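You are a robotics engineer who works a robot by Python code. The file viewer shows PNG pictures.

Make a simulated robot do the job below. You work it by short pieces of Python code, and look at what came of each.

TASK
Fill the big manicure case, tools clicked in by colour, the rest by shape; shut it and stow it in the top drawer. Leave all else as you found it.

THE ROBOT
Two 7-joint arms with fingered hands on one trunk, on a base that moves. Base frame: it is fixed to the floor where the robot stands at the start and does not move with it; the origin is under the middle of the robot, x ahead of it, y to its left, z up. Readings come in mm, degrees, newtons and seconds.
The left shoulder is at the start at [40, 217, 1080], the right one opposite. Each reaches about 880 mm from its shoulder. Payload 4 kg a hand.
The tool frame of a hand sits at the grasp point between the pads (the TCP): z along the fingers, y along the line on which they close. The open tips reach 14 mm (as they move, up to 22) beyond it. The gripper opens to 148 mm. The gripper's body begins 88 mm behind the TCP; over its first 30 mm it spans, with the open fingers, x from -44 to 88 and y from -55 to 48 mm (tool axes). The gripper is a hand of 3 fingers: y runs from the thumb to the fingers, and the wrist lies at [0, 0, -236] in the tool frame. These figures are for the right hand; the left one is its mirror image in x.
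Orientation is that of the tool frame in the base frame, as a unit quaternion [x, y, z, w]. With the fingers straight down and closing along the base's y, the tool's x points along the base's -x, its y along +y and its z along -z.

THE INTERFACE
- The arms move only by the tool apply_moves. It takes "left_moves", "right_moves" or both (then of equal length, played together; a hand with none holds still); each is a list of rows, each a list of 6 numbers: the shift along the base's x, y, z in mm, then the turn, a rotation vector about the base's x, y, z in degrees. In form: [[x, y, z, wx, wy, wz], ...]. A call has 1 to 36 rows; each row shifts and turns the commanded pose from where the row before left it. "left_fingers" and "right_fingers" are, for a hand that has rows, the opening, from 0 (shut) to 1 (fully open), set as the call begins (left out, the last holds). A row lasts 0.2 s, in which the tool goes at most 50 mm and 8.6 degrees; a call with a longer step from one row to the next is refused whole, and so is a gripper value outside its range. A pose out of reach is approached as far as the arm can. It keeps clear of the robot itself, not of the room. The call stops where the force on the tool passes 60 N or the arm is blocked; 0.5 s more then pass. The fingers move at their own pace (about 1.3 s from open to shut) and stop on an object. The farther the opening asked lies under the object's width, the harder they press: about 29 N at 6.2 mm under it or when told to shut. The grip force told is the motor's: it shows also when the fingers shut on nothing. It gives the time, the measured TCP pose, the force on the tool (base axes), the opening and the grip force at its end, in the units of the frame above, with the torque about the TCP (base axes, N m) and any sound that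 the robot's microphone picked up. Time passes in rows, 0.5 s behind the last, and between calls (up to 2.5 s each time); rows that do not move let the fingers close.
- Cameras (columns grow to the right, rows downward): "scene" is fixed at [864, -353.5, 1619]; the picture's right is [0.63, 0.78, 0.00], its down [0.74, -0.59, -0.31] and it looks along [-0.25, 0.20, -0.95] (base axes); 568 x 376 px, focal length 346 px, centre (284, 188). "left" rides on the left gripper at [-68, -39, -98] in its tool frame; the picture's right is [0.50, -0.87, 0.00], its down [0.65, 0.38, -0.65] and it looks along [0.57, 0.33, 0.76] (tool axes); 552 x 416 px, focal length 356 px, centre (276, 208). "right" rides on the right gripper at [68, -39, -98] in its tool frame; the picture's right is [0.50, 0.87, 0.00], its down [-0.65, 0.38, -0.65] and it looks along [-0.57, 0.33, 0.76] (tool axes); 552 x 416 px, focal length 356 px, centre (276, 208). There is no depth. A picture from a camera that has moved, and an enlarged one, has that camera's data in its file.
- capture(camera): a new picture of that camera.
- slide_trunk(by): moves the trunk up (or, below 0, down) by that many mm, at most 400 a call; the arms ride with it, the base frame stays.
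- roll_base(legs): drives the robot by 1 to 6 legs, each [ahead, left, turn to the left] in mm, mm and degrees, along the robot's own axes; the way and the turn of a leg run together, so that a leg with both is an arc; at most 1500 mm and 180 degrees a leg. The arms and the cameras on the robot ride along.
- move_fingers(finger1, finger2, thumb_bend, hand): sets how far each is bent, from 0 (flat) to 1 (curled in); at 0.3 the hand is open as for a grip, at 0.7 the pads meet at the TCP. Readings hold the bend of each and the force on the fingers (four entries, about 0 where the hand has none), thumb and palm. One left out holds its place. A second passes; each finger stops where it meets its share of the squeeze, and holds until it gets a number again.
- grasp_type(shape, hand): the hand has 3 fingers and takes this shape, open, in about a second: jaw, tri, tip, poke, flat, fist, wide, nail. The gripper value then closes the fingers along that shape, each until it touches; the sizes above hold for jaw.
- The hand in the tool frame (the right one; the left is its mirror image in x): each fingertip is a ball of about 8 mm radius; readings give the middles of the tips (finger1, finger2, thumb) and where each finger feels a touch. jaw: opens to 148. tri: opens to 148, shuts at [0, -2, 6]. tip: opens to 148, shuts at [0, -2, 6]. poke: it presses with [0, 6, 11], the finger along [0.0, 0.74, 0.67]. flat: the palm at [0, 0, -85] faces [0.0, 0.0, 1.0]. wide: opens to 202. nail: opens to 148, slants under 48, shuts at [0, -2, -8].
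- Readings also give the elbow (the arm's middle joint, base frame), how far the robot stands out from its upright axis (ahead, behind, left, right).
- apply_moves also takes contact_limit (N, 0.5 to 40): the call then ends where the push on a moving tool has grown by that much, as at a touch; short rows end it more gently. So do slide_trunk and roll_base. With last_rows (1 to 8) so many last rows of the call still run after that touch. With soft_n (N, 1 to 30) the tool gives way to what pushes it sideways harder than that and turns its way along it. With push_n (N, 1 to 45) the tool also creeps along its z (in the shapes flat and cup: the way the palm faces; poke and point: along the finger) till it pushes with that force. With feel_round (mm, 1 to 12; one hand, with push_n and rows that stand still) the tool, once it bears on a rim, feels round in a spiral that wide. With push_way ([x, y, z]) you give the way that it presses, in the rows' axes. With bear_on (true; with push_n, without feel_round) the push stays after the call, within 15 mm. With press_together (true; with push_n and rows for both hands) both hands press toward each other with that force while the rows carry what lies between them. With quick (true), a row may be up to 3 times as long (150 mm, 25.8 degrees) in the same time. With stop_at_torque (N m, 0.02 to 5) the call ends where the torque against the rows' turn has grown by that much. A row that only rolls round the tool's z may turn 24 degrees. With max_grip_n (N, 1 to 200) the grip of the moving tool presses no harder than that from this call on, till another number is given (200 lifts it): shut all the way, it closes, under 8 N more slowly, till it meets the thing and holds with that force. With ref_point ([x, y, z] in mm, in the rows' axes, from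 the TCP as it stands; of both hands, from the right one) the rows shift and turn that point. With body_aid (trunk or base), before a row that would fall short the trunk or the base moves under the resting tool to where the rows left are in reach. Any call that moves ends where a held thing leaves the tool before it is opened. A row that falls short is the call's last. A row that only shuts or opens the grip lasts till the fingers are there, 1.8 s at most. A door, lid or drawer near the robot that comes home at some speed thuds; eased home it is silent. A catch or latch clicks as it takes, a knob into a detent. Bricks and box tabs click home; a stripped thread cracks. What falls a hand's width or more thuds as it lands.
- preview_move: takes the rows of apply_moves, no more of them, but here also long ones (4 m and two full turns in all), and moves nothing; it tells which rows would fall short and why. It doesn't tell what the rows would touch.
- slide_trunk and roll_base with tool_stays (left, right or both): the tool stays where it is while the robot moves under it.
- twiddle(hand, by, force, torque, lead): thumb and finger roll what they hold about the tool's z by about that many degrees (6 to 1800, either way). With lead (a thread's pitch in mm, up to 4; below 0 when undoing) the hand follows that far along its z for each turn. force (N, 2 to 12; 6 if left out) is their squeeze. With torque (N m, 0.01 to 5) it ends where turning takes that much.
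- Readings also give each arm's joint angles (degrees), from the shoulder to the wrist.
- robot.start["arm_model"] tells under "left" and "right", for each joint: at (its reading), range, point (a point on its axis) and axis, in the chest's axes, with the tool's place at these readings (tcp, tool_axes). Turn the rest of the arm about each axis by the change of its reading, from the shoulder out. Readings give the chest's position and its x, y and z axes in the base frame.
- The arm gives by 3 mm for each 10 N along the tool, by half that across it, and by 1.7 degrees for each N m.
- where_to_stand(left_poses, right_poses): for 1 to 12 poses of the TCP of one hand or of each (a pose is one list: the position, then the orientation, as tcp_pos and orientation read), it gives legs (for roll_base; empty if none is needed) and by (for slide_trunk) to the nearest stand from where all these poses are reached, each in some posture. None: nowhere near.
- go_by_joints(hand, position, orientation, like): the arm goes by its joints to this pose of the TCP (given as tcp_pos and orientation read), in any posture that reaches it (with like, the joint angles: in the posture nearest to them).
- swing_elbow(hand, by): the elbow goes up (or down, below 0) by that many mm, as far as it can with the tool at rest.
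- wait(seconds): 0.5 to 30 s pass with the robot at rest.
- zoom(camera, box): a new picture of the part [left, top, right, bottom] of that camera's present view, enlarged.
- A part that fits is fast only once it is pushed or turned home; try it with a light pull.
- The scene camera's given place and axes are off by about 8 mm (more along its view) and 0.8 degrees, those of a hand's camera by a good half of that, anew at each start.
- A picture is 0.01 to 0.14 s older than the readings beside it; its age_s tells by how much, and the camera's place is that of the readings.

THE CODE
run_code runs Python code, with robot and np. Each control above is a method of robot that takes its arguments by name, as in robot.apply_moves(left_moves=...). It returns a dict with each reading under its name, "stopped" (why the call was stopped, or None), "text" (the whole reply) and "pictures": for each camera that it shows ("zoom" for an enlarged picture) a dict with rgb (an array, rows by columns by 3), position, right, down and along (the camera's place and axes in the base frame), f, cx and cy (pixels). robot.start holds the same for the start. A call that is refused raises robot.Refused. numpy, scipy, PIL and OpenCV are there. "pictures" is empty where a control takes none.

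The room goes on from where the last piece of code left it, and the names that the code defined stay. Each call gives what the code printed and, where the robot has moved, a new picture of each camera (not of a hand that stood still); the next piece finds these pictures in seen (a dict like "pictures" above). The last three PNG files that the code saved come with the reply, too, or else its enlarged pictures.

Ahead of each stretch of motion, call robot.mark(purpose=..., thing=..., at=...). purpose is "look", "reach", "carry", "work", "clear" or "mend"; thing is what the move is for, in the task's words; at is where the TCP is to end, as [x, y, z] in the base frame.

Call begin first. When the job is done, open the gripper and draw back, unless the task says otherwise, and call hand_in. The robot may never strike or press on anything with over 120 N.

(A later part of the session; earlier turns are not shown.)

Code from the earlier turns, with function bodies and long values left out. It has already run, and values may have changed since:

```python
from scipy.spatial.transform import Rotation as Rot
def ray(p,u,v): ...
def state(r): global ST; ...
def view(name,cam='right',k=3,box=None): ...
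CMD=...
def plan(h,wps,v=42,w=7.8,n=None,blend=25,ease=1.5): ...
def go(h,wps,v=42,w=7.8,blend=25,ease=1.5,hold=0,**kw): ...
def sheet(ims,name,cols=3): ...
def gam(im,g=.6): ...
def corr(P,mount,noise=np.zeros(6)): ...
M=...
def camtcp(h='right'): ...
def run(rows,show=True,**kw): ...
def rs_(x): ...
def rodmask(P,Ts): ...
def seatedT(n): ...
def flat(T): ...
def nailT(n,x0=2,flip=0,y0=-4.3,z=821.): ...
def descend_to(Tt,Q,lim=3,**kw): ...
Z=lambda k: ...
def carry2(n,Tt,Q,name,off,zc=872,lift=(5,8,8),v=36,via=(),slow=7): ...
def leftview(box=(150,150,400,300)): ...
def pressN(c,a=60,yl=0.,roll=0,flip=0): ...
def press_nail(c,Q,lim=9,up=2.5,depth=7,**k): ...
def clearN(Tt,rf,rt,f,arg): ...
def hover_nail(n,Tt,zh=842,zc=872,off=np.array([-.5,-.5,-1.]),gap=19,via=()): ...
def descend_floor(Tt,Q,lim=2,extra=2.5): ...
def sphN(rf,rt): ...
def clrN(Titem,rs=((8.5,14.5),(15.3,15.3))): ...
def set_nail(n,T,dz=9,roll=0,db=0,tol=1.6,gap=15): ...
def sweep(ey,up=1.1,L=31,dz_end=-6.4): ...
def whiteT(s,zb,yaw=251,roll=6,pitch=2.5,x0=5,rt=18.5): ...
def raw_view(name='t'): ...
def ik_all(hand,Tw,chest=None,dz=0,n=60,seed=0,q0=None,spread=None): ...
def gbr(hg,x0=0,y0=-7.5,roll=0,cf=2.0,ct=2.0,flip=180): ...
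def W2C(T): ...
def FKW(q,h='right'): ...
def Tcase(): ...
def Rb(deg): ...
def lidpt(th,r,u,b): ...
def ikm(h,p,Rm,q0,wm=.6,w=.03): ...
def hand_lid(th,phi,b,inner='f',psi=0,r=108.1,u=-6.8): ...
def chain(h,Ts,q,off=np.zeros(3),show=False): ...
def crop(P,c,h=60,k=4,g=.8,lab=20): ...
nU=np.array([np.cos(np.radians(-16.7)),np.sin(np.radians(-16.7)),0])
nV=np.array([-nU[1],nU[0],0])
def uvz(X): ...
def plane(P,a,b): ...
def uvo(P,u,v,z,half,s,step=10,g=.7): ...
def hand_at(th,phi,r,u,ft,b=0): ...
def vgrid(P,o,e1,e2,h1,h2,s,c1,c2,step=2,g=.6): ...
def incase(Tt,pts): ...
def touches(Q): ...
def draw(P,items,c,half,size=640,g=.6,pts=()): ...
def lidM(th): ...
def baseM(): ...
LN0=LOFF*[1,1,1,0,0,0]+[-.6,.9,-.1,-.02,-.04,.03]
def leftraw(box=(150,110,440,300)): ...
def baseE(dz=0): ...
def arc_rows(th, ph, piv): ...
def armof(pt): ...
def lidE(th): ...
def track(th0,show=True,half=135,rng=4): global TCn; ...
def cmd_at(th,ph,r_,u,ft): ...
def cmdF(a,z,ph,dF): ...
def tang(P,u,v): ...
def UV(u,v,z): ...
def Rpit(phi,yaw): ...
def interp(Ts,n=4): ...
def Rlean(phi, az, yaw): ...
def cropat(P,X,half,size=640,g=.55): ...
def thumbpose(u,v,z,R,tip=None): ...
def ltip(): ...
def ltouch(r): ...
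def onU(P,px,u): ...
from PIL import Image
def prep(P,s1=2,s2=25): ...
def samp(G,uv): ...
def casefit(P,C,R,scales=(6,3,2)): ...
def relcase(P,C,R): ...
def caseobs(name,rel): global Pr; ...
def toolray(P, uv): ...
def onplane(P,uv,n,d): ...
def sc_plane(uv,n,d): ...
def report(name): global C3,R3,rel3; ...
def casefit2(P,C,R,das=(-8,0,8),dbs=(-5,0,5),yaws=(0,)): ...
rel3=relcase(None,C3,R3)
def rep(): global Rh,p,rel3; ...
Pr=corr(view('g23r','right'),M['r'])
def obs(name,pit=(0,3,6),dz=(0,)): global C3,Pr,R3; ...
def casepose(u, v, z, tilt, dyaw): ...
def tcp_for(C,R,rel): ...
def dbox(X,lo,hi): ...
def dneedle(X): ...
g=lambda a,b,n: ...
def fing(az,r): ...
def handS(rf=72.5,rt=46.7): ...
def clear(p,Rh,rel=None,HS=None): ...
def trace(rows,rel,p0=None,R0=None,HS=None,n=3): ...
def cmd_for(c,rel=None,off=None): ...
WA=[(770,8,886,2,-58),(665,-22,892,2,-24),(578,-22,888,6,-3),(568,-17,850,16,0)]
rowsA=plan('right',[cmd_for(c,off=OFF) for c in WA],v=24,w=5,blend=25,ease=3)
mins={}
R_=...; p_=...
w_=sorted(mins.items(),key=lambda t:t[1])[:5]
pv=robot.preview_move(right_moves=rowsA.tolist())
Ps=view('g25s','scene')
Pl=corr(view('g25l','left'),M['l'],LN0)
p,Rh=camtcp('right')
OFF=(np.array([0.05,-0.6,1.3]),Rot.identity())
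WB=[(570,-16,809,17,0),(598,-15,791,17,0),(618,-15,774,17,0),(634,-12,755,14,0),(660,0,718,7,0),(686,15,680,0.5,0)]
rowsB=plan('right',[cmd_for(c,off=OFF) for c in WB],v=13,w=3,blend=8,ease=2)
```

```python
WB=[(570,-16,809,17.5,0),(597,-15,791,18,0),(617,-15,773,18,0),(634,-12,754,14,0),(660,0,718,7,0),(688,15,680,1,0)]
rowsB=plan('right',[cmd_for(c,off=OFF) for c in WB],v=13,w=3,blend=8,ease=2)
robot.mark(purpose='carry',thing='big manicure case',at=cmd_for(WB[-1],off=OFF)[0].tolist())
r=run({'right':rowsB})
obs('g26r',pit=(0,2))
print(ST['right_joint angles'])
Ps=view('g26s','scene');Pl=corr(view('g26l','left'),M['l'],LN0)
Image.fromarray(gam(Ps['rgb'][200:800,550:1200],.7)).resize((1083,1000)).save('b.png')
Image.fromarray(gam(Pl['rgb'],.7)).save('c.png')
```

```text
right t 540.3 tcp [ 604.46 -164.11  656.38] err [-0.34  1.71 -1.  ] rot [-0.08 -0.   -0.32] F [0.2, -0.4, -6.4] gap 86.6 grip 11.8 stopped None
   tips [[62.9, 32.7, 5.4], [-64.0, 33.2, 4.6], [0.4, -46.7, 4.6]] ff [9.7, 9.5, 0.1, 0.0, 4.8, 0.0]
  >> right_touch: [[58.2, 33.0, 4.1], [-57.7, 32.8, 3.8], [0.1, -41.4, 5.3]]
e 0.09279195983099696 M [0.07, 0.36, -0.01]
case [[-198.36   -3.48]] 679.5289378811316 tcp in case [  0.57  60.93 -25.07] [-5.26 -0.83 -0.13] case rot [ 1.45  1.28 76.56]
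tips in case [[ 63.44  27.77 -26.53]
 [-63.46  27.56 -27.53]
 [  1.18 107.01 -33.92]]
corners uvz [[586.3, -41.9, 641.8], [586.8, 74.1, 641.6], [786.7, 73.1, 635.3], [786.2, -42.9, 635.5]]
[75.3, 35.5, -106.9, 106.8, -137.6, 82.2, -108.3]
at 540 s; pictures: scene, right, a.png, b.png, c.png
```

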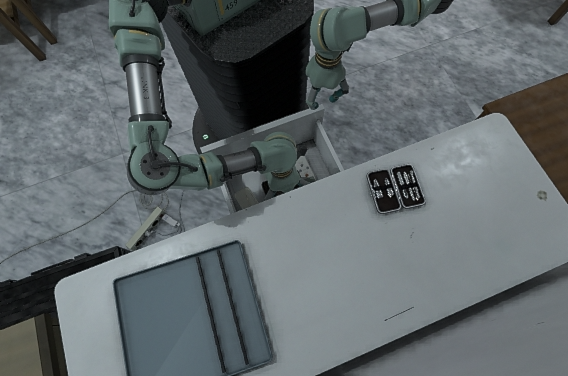

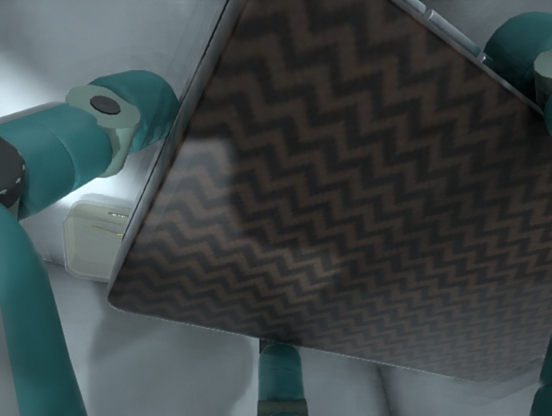

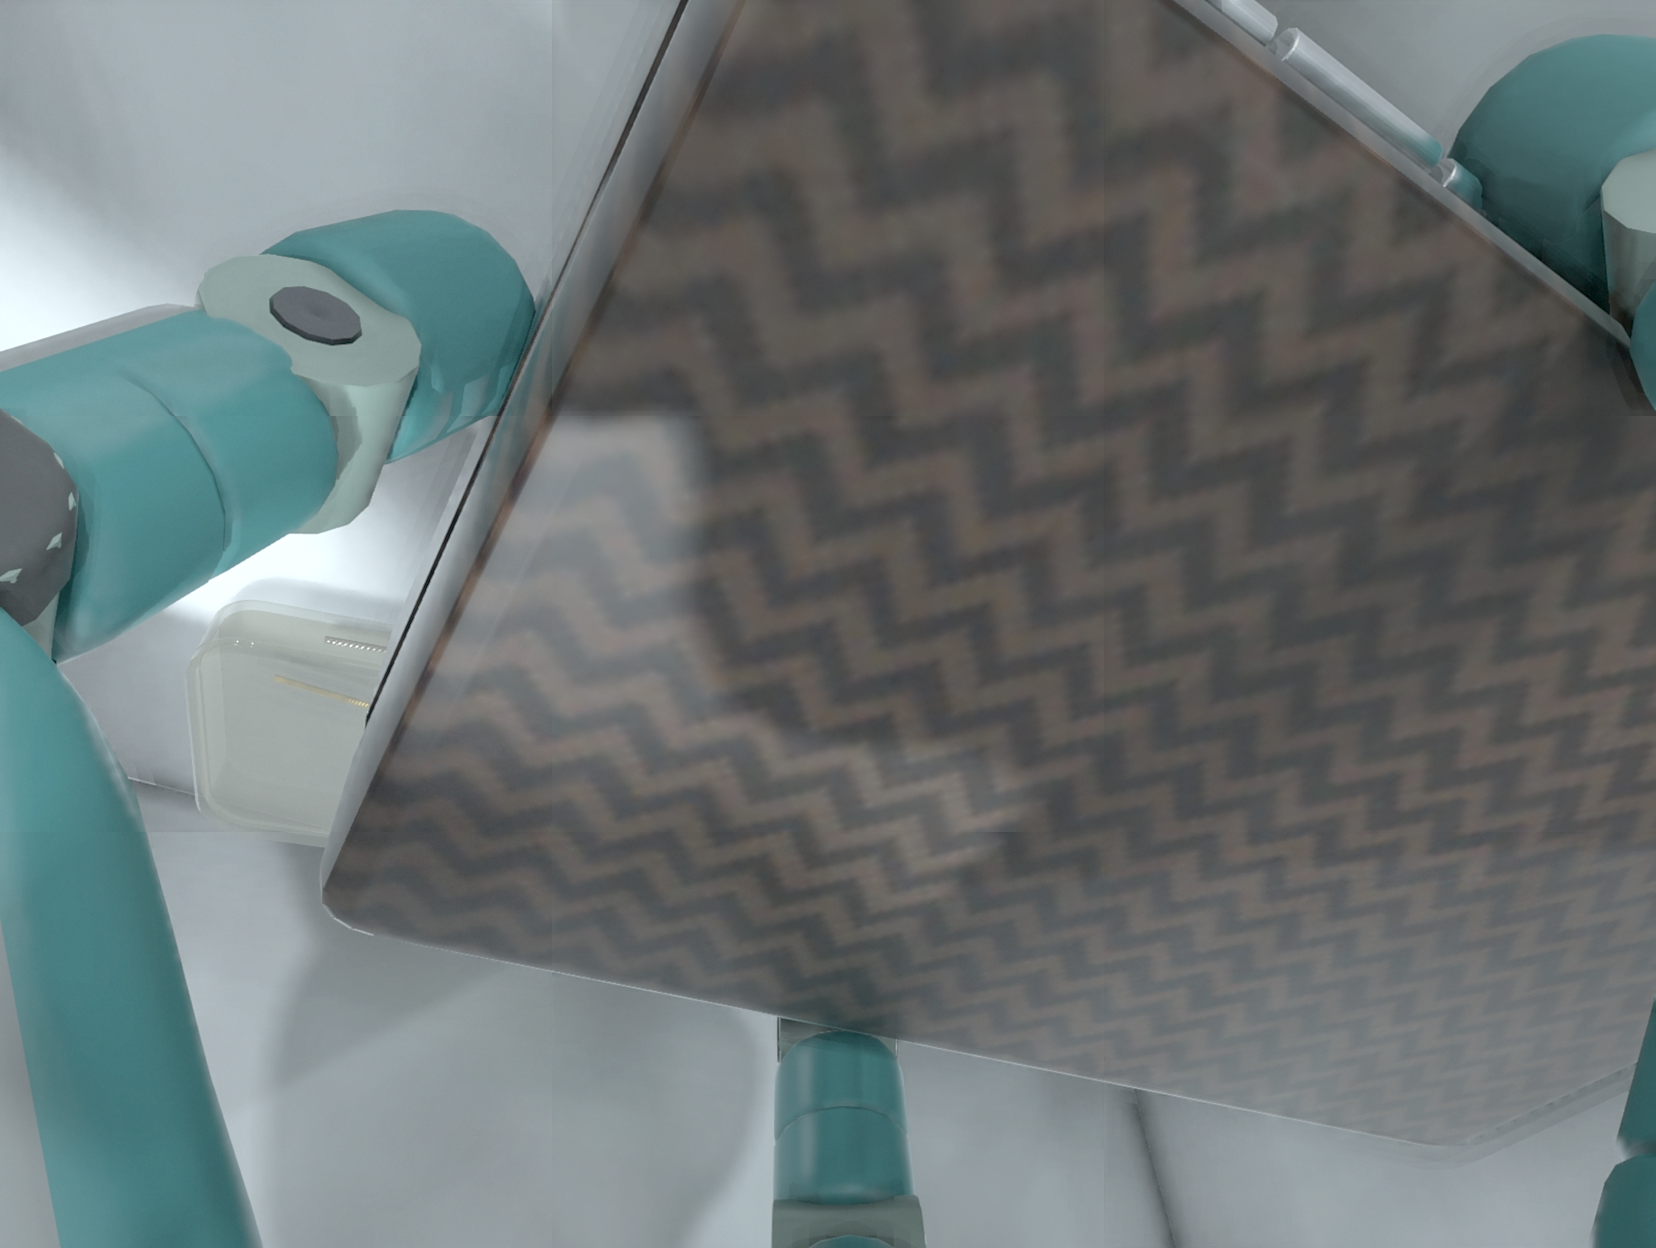

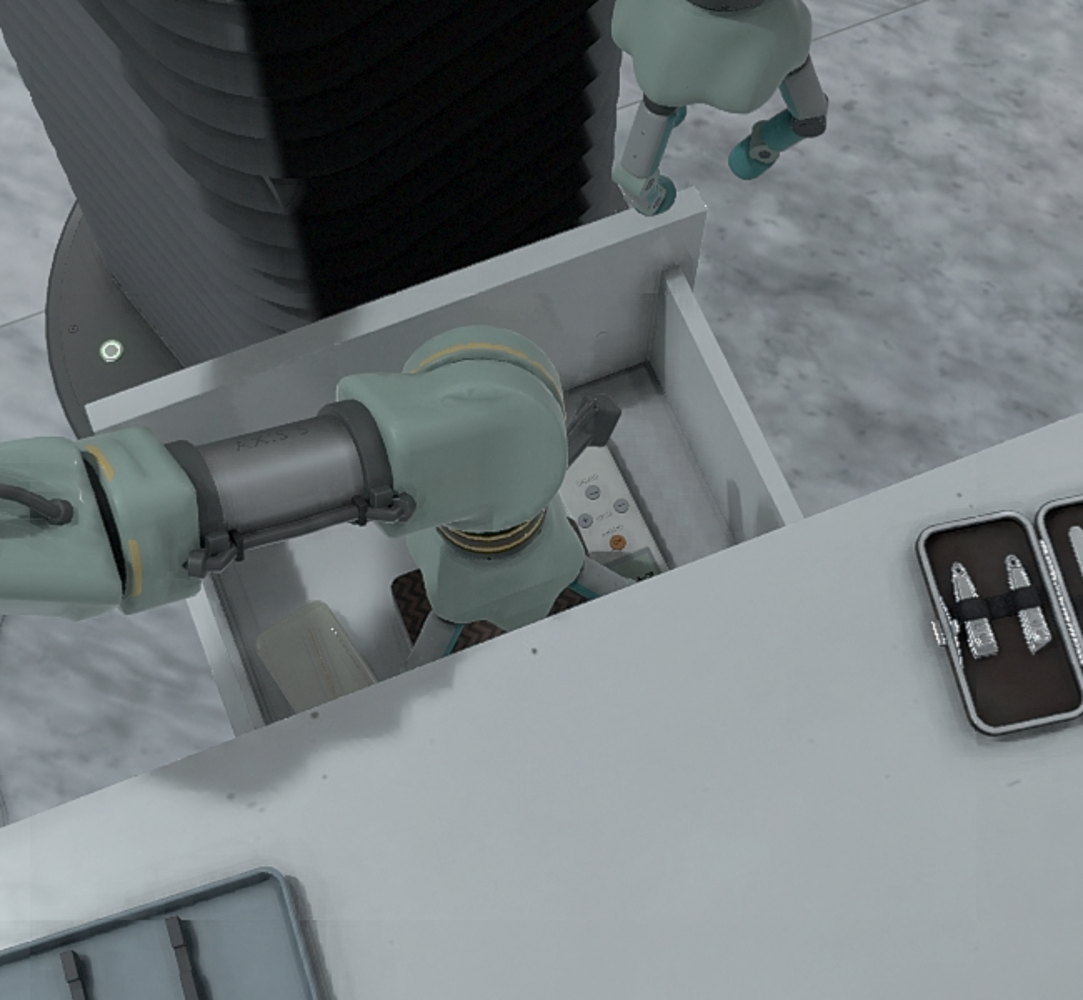

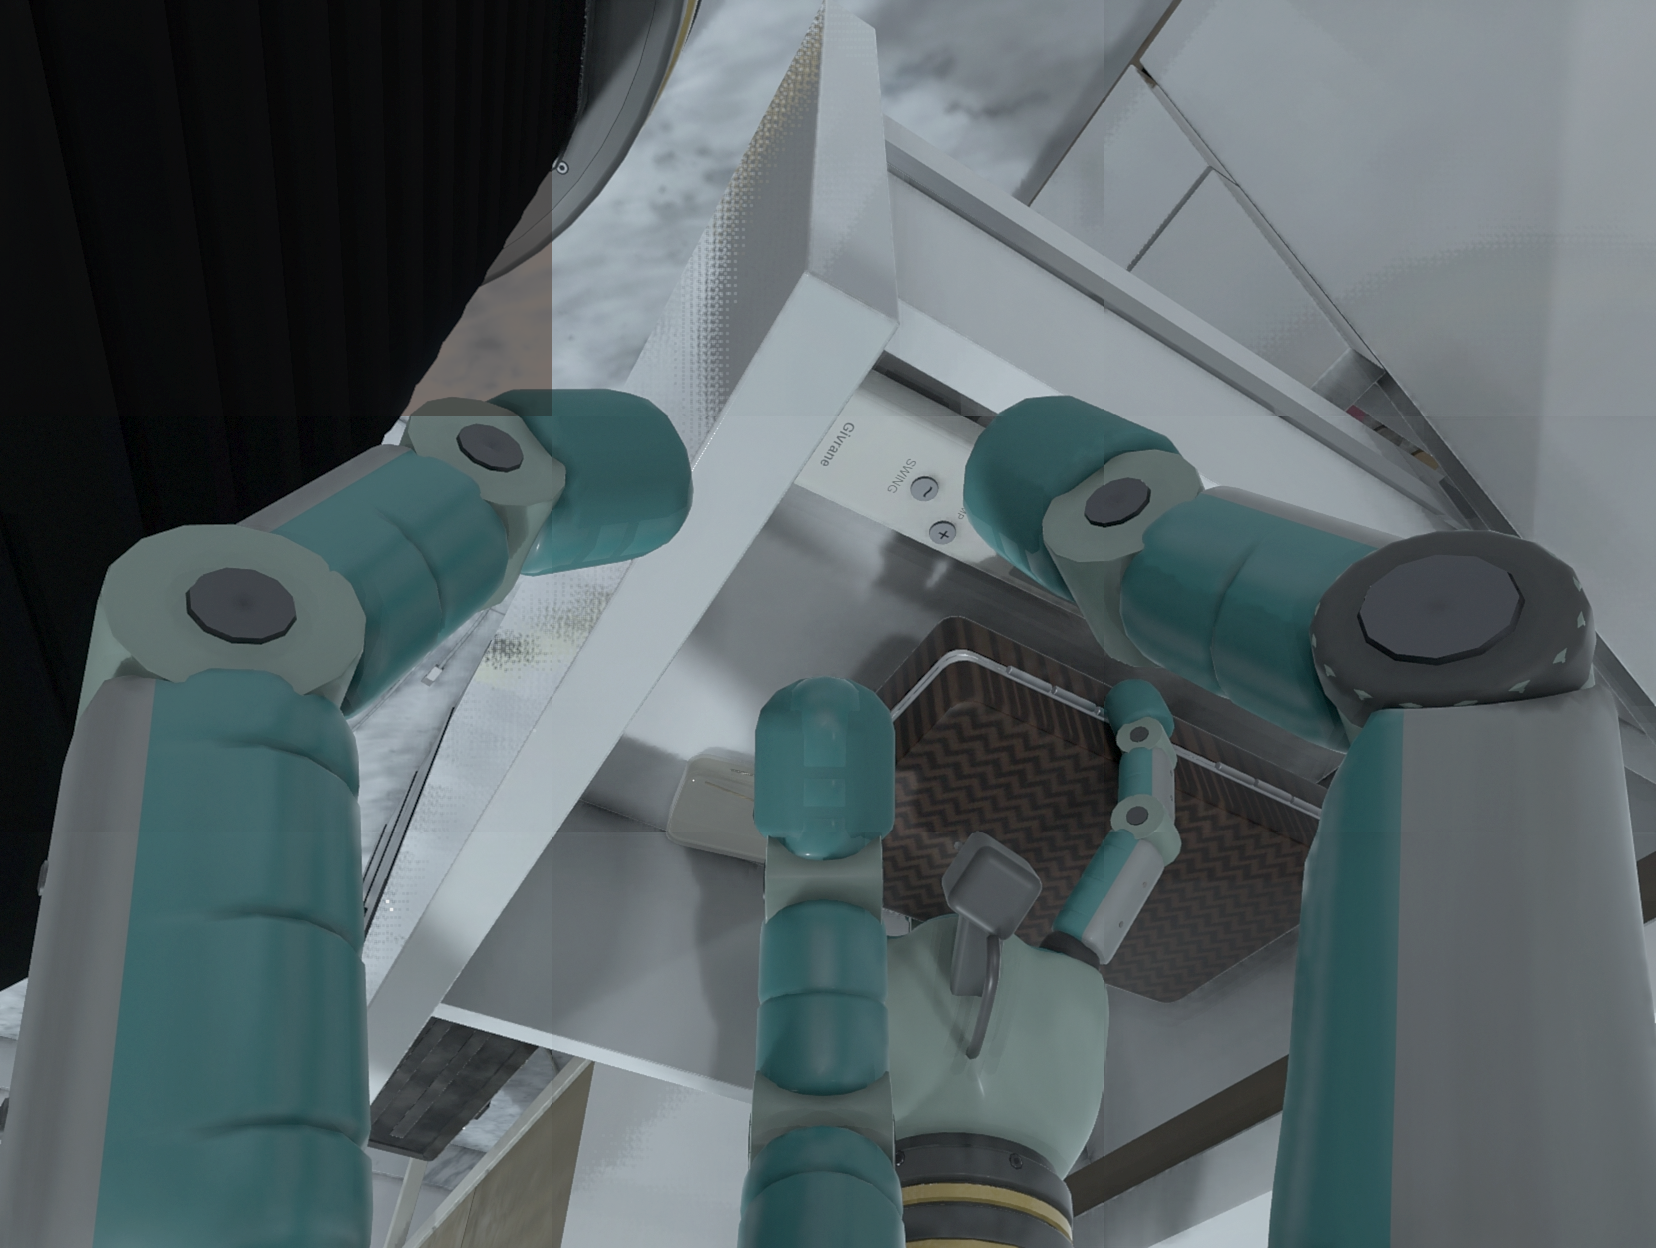

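```python
def onuv(P,uv,axis,val):
    o,d=ray(P,*uv);o=uvz(o);d=uvz(d);return o+d*(val-o[axis])/d[axis]
print('back corner',onuv(Pr,(1138,1105),1,-140),onuv(Pr,(1172,1240),1,-140))
print('floor/side line',onuv(Pr,(150,783),2,603))
print('box near edge',onuv(Pr,(260,601),2,603),onuv(Pr,(385,625),2,603))
Image.fromarray(uvo(Pr,590,-80,603,(70,80),6,10)).save('a.png')
print(uvz(p+Rh.apply(np.array(ST['right_fingertips'])[0])),uvz(p+Rh.apply(np.array(ST['right_fingertips'])[1])))
sheet([uvo(Pl,640,70,620,(90,70),5,10),uvo(Pl,640,70,641,(90,70),5,10)],'b.png',2)
```

```text
back corner [ 812.5  -140.    624.45] [ 811.58 -140.    659.01]
floor/side line [ 553.28 -137.75  603.  ]
box near edge [563.51 -77.62 603.  ] [584.12 -73.69 603.  ]
[659.52  79.22 653.78] [659.09 -47.68 652.98]
at 540 s; pictures: a.png, b.png
```

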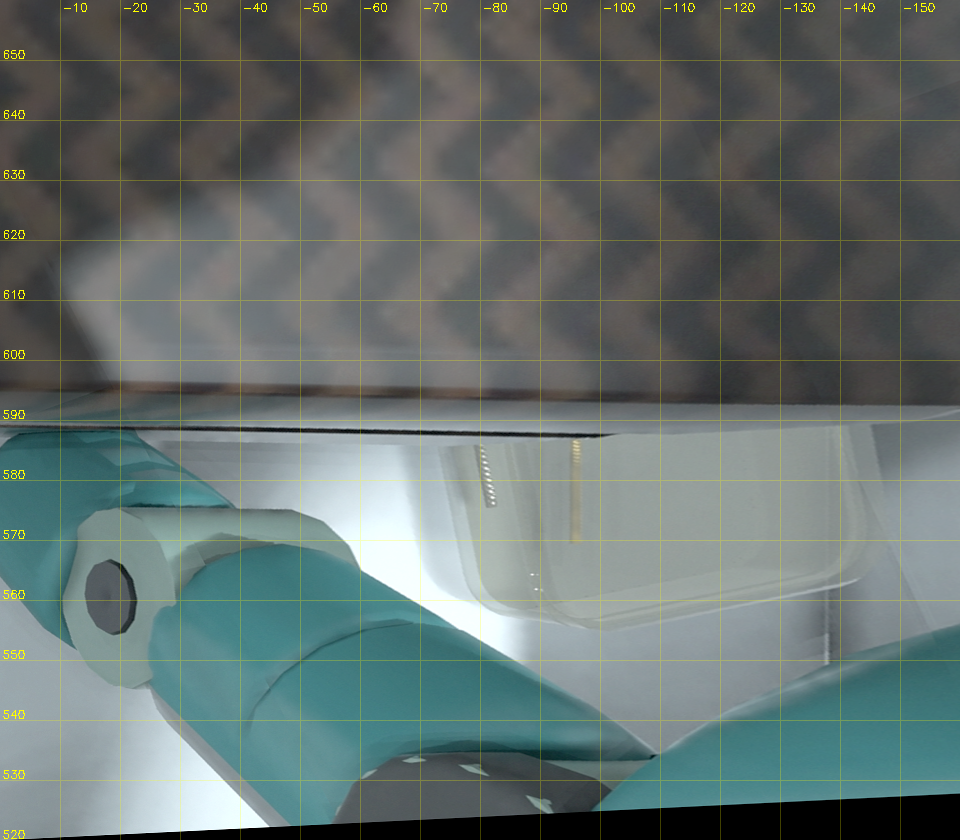

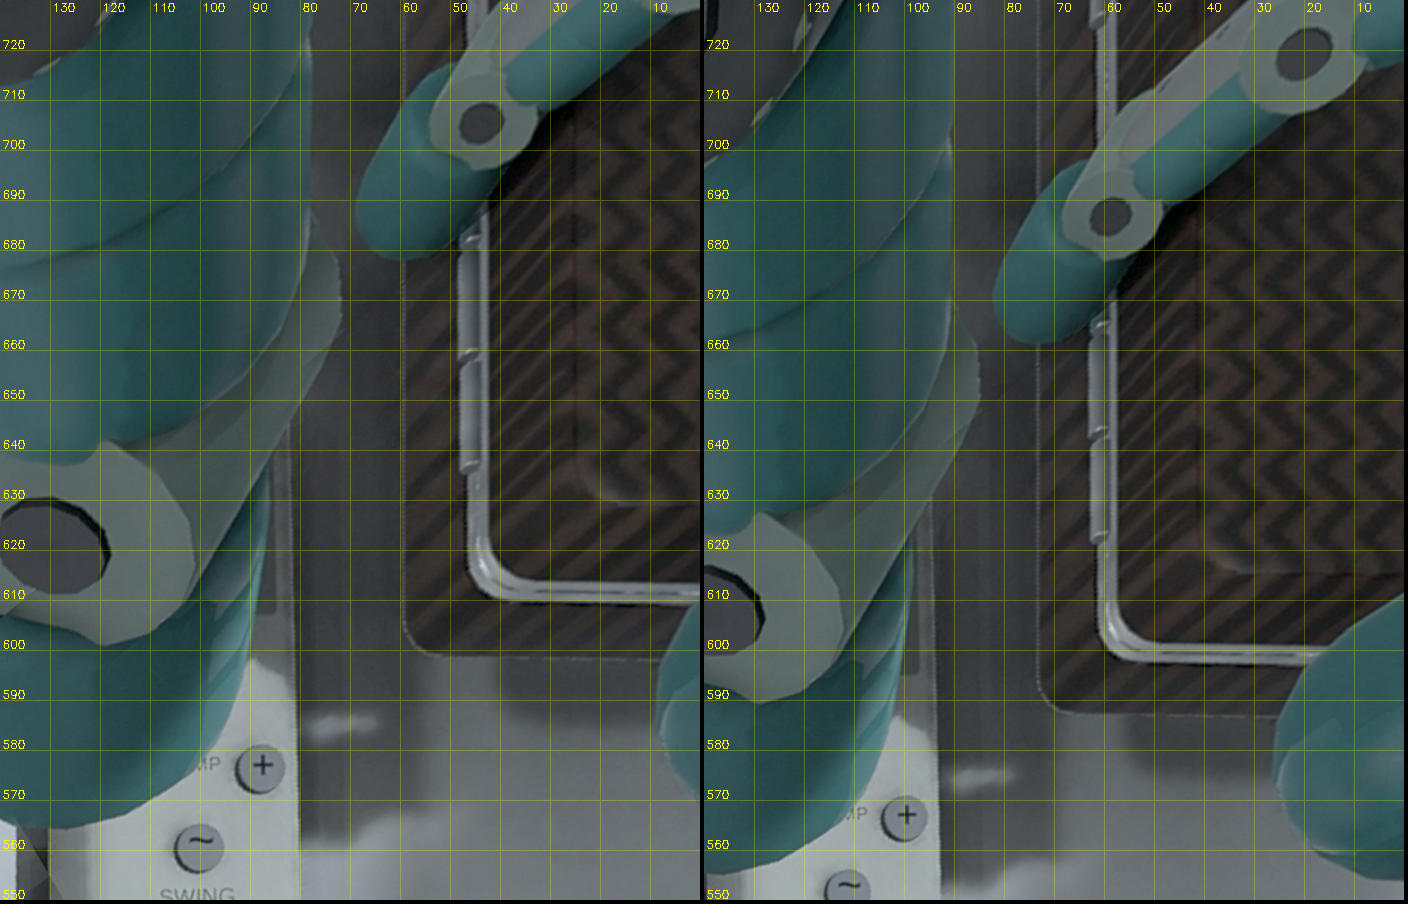

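```python
c0=CMD['right'][0].copy();Rc_=CMD['right'][1]
t1=c0+nU*7+nV*3+[0,0,-11];t2=c0+nU*7+nV*3+[0,0,-38]
robot.mark(purpose='carry',thing='big manicure case',at=t2.tolist())
r=go('right',[(t1,Rc_),(t2,Rc_)],v=4.5,w=2,blend=5,contact_limit=8)
obs('g27r',pit=(0,-2))
Pl=corr(view('g27l','left'),M['l'],LN0)
Image.fromarray(gam(Pl['rgb'][400:1100,700:1500],.7)).resize((1200,1050)).save('c.png')
```

```text
right t 542.9 tcp [ 612.9  -164.16  619.78] err [0.53 0.79 0.4 ] rot [-0.13 -0.56 -0.24] F [-0.2, -0.6, -2.3] gap 86.7 grip 11.2 stopped None
   tips [[62.9, 32.7, 5.4], [-64.0, 33.2, 4.6], [0.4, -46.7, 4.6]] ff [9.4, 9.5, 0.1, 0.0, 4.3, 0.0]
  >> right_touch: [[58.2, 33.1, 4.1], [-58.3, 33.2, 4.1], [-0.1, -40.7, 4.8]]
e 0.07985227902345028 M [-0.01, -0.04, 0.0]
case [[-190.93   -2.81]] 644.6724381611624 tcp in case [  0.62  60.71 -24.81] [-3.94 -0.79 -0.11] case rot [-0.03 -0.1  76.62]
tips in case [[ 63.51  27.63 -27.08]
 [-63.39  27.36 -28.  ]
 [  1.19 106.98 -32.6 ]]
corners uvz [[594.7, -39.6, 603.5], [595.2, 76.4, 603.6], [795.2, 75.6, 603.9], [794.7, -40.4, 603.8]]
at 543 s; pictures: scene, right, a.png, c.png
```

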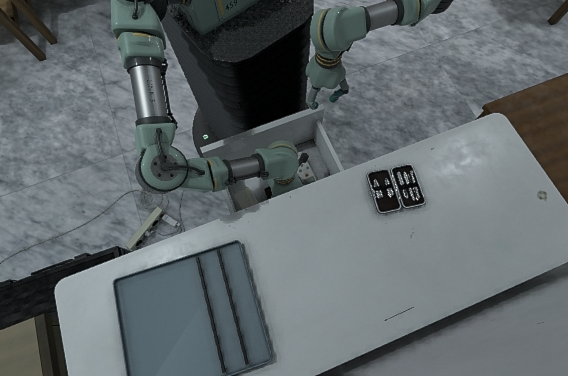

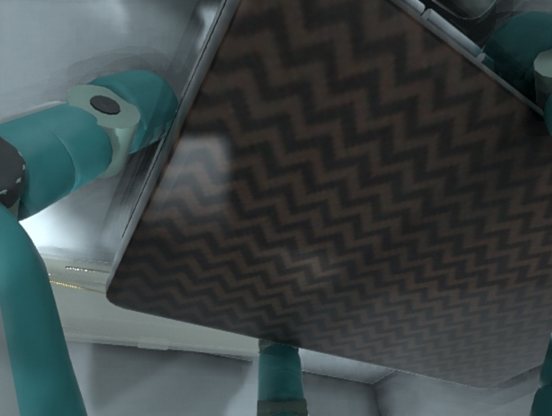

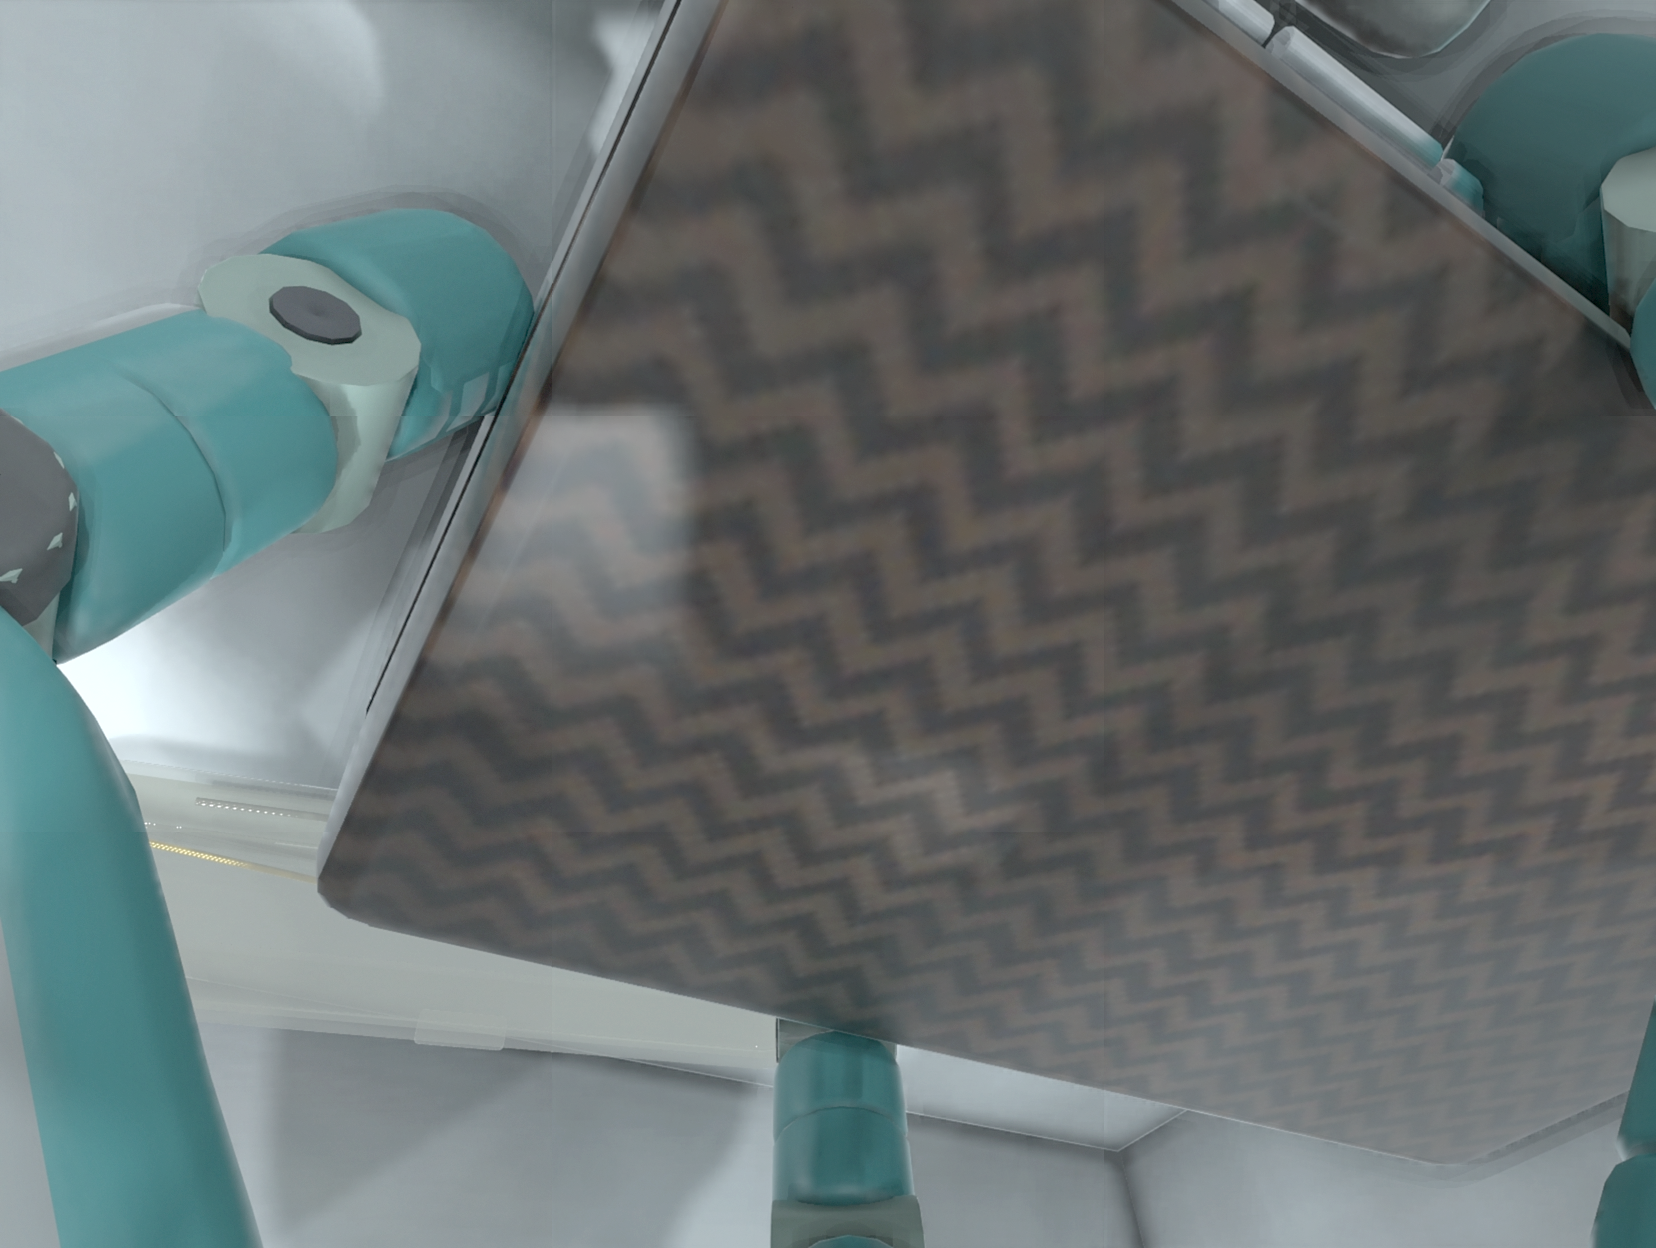

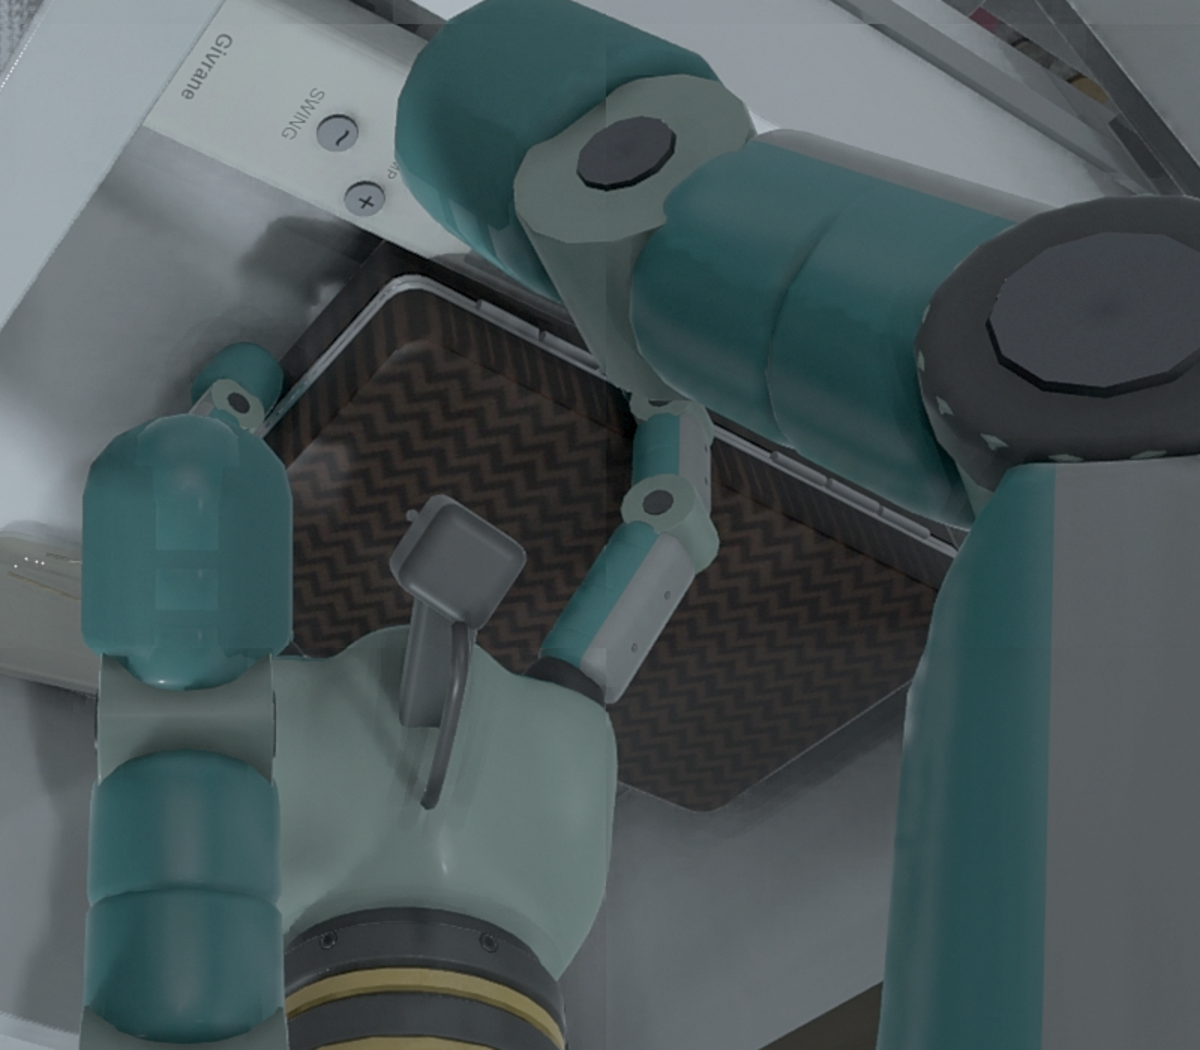

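```python
robot.mark(purpose='clear',thing='big manicure case',at=(CMD['right'][0]+[0,0,-0.8]).tolist())
rows=np.zeros((5,6));rows[0,2]=-0.8
r=run({'right':rows},right_fingers=0.99)
obs('g28r',pit=(0,))
print(ST['right_shape'],ST['right_bend'])
Pl=corr(view('g28l','left'),M['l'],LN0)
Image.fromarray(gam(Pl['rgb'][400:1100,700:1500],.7)).resize((1200,1050)).save('c.png')
```

```text
right t 545.6 tcp [ 611.64 -163.92  619.82] err [-0.72  1.03  1.25] rot [ 0.02 -0.18 -0.25] F [-0.26, 0.28, 0.41] gap 145.6 grip 0.1 stopped None
   tips [[70.2, 40.7, 6.3], [-71.9, 41.1, 6.5], [0.0, -80.9, 5.7]] ff [1.0, 0.9, 0.0, 0.0, 0.0, 0.1]
  >> right_touch: [[57.9, 37.9, -21.3], [-56.8, 36.3, -22.8], -]
e 0.0847143847087749 M [-0.06, -0.02, 0.04]
case [[-191.73   -2.53]] 646.1767190635998 tcp in case [  0.41  61.14 -26.28] [-3.55 -1.   -0.08] case rot [-0.14  0.06 76.56]
tips in case [[ 70.63  20.07 -28.83]
 [-71.44  19.77 -31.48]
 [  0.66 141.53 -36.97]]
corners uvz [[593.8, -39.5, 605.2], [594.4, 76.5, 604.9], [794.4, 75.5, 605.2], [793.8, -40.5, 605.4]]
tip [0.3, 0.3, 0.31]
at 546 s; pictures: scene, right, a.png, c.png
```

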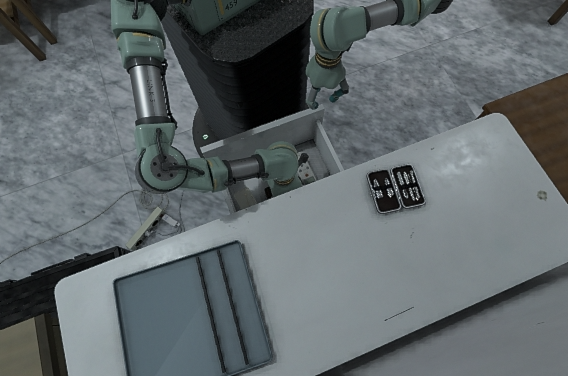

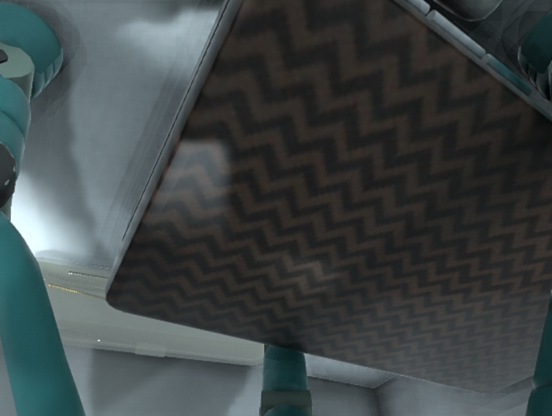

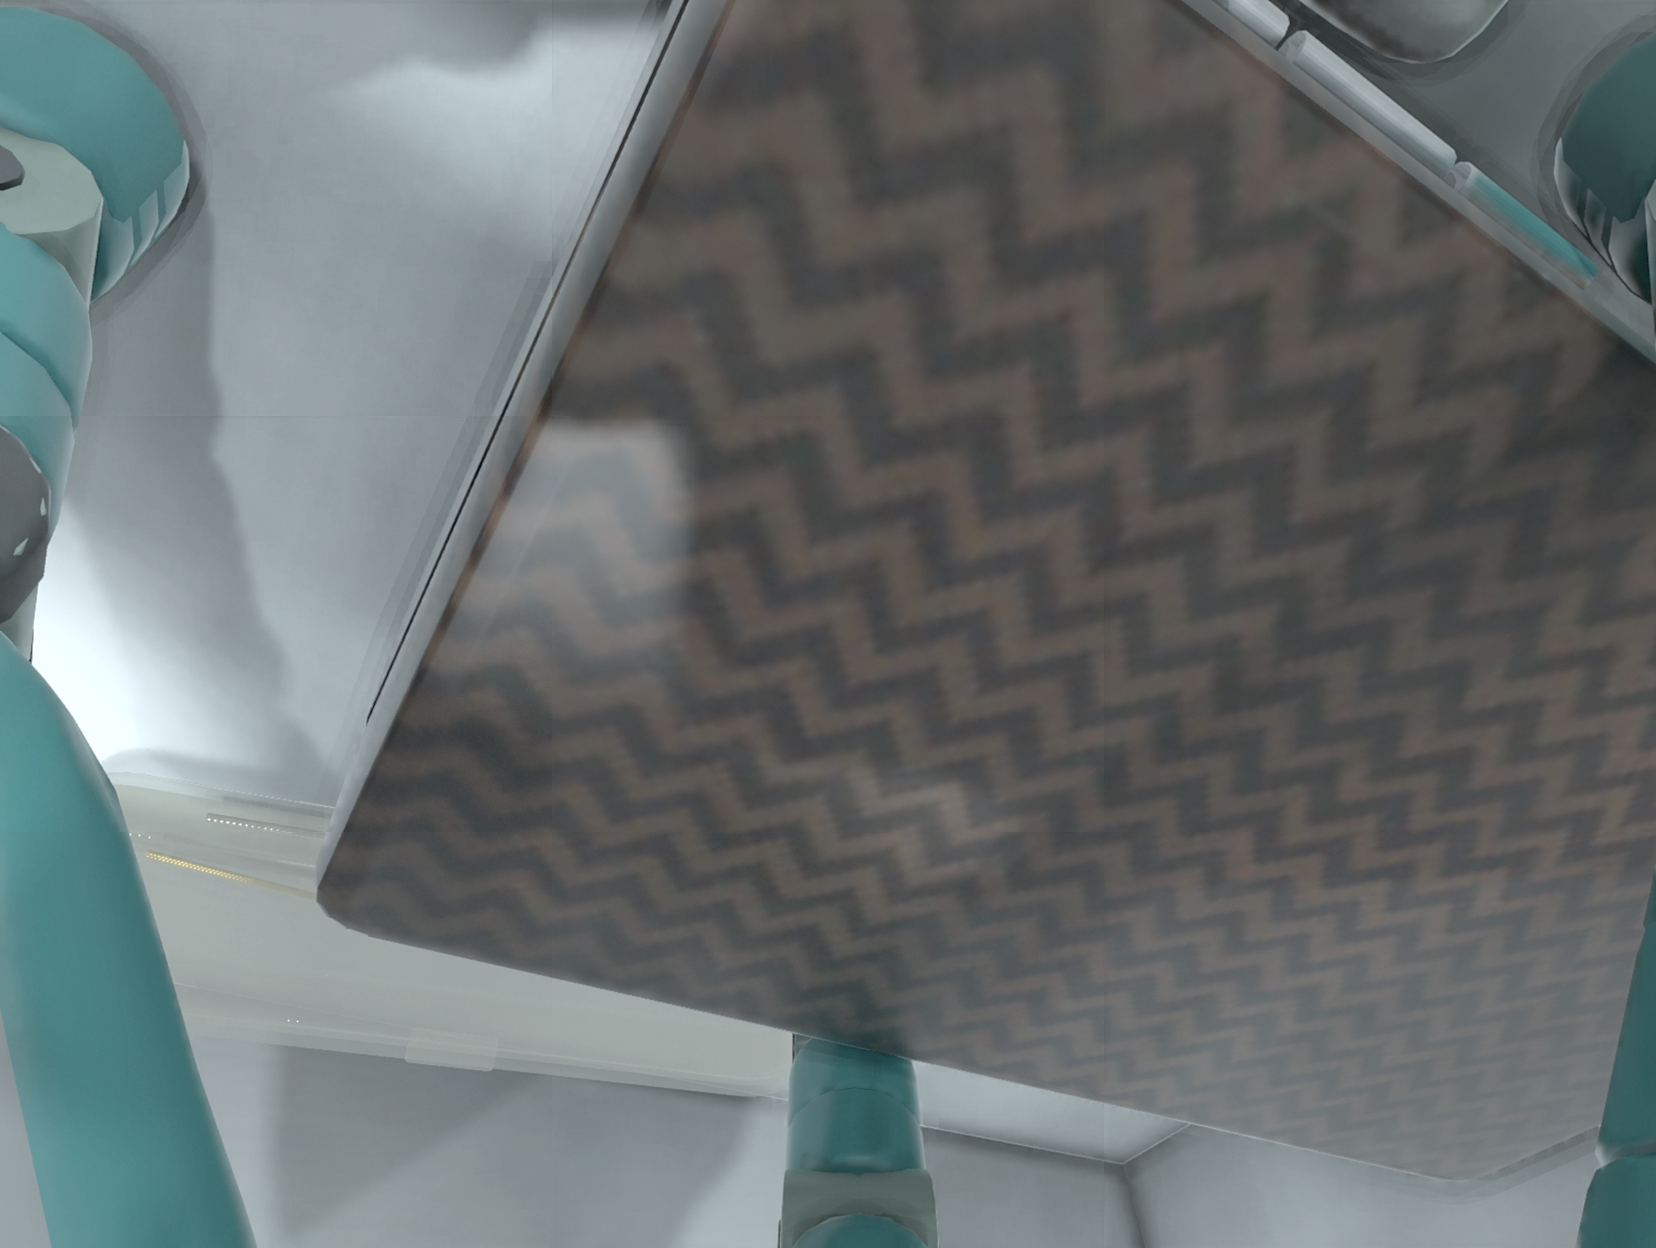

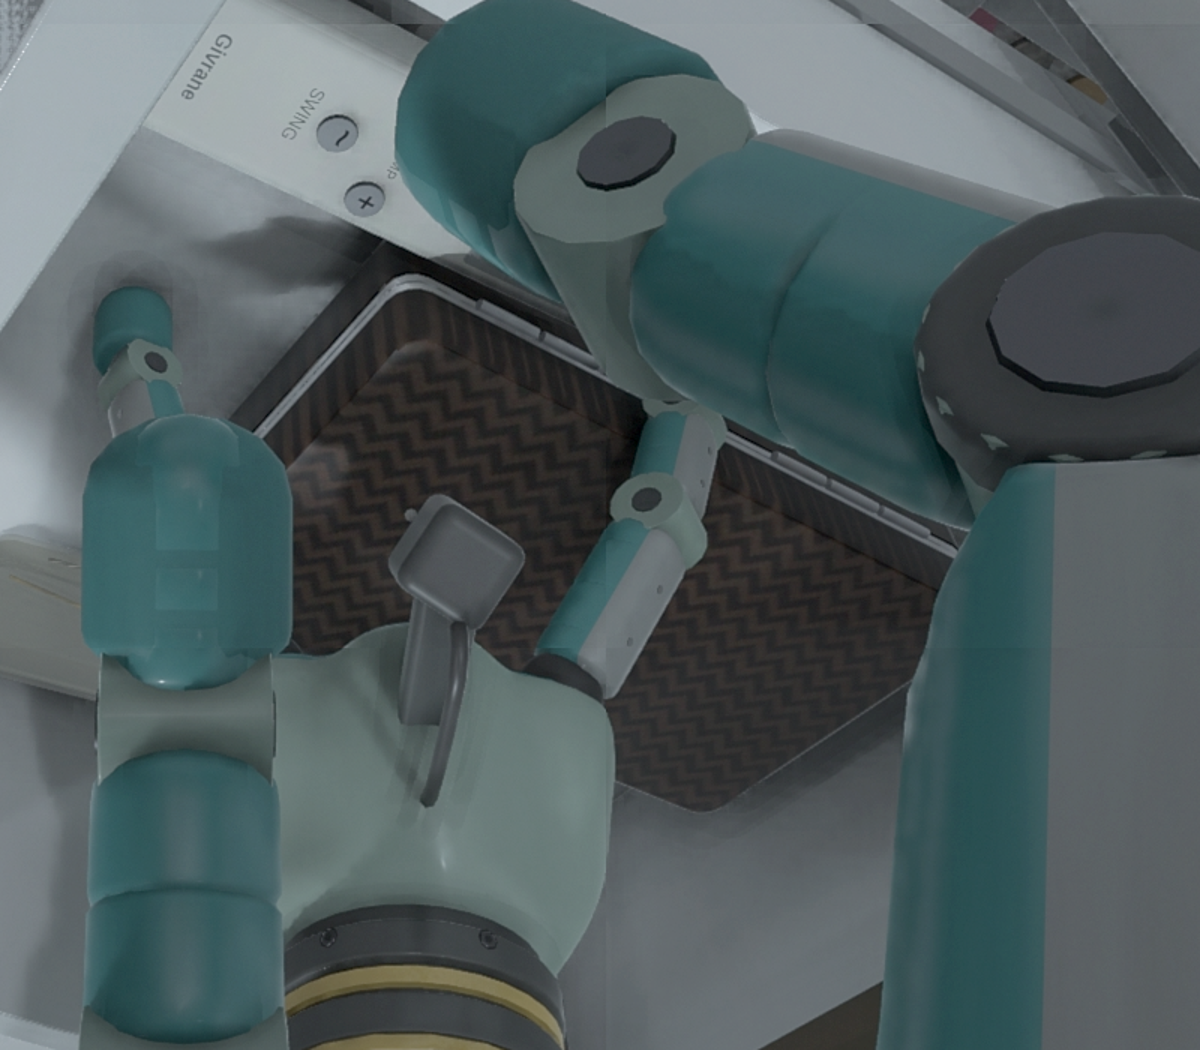

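```python
c0=CMD['right'][0].copy();Rc_=CMD['right'][1]
wps=[(c0+[0,0,24],Rc_),(c0+[0,0,48]-nU*14,Rc_),(c0+[0,0,68]-nU*34-nV*8,Rc_)]
rows=plan('right',wps,v=13,w=3,blend=10,ease=2)
trace(rows,None,HS=handS(81,81))
robot.mark(purpose='clear',thing='big manicure case',at=wps[-1][0].tolist())
r=run({'right':rows})
Pr=corr(view('g29r','right'),M['r'])
Image.fromarray(gam(Pr['rgb'],.6)).save('a.png')
Pl=corr(view('g29l','left'),M['l'],LN0)
Image.fromarray(gam(Pl['rgb'][400:1100,700:1500],.7)).resize((1200,1050)).save('c.png')
```

```text
0 [633.  19. 623.] needle/h -2 floor/h 2 remote/h 8
1 [633.  19. 631.] needle/h 6 floor/h 10 remote/h 11
2 [632.  19. 643.] plate/h 16 needle/h 17 remote/h 18
3 [627.  19. 653.] plate/h 15 remote/h 25 needle/h 28
4 [622.  19. 663.] plate/h 18 remote/h 33 needle/h 37
5 [615.  17. 672.] plate/h 23 lhand/h 37 front/h 38
6 [607.  14. 680.] lhand/h 30 plate/h 30 front/h 31
7 [601.  12. 686.] front/h 25 lhand/h 26 plate/h 36
8 [599.  11. 688.] front/h 23 lhand/h 25 plate/h 38
right t 547.9 tcp [ 577.36 -162.18  686.15] err [-0.14  0.67 -0.42] rot [ 0.22 -0.19 -0.25] F [0.4, 0.5, -0.6] gap 145.6 grip 0.1 stopped None
   tips [[70.4, 40.5, 6.6], [-68.9, 41.0, 6.1], [0.0, -80.9, 5.7]] ff [0.0, 0.0, 0.1, 0.0, 0.0, 0.1]
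at 548 s; pictures: scene, right, a.png, c.png
```

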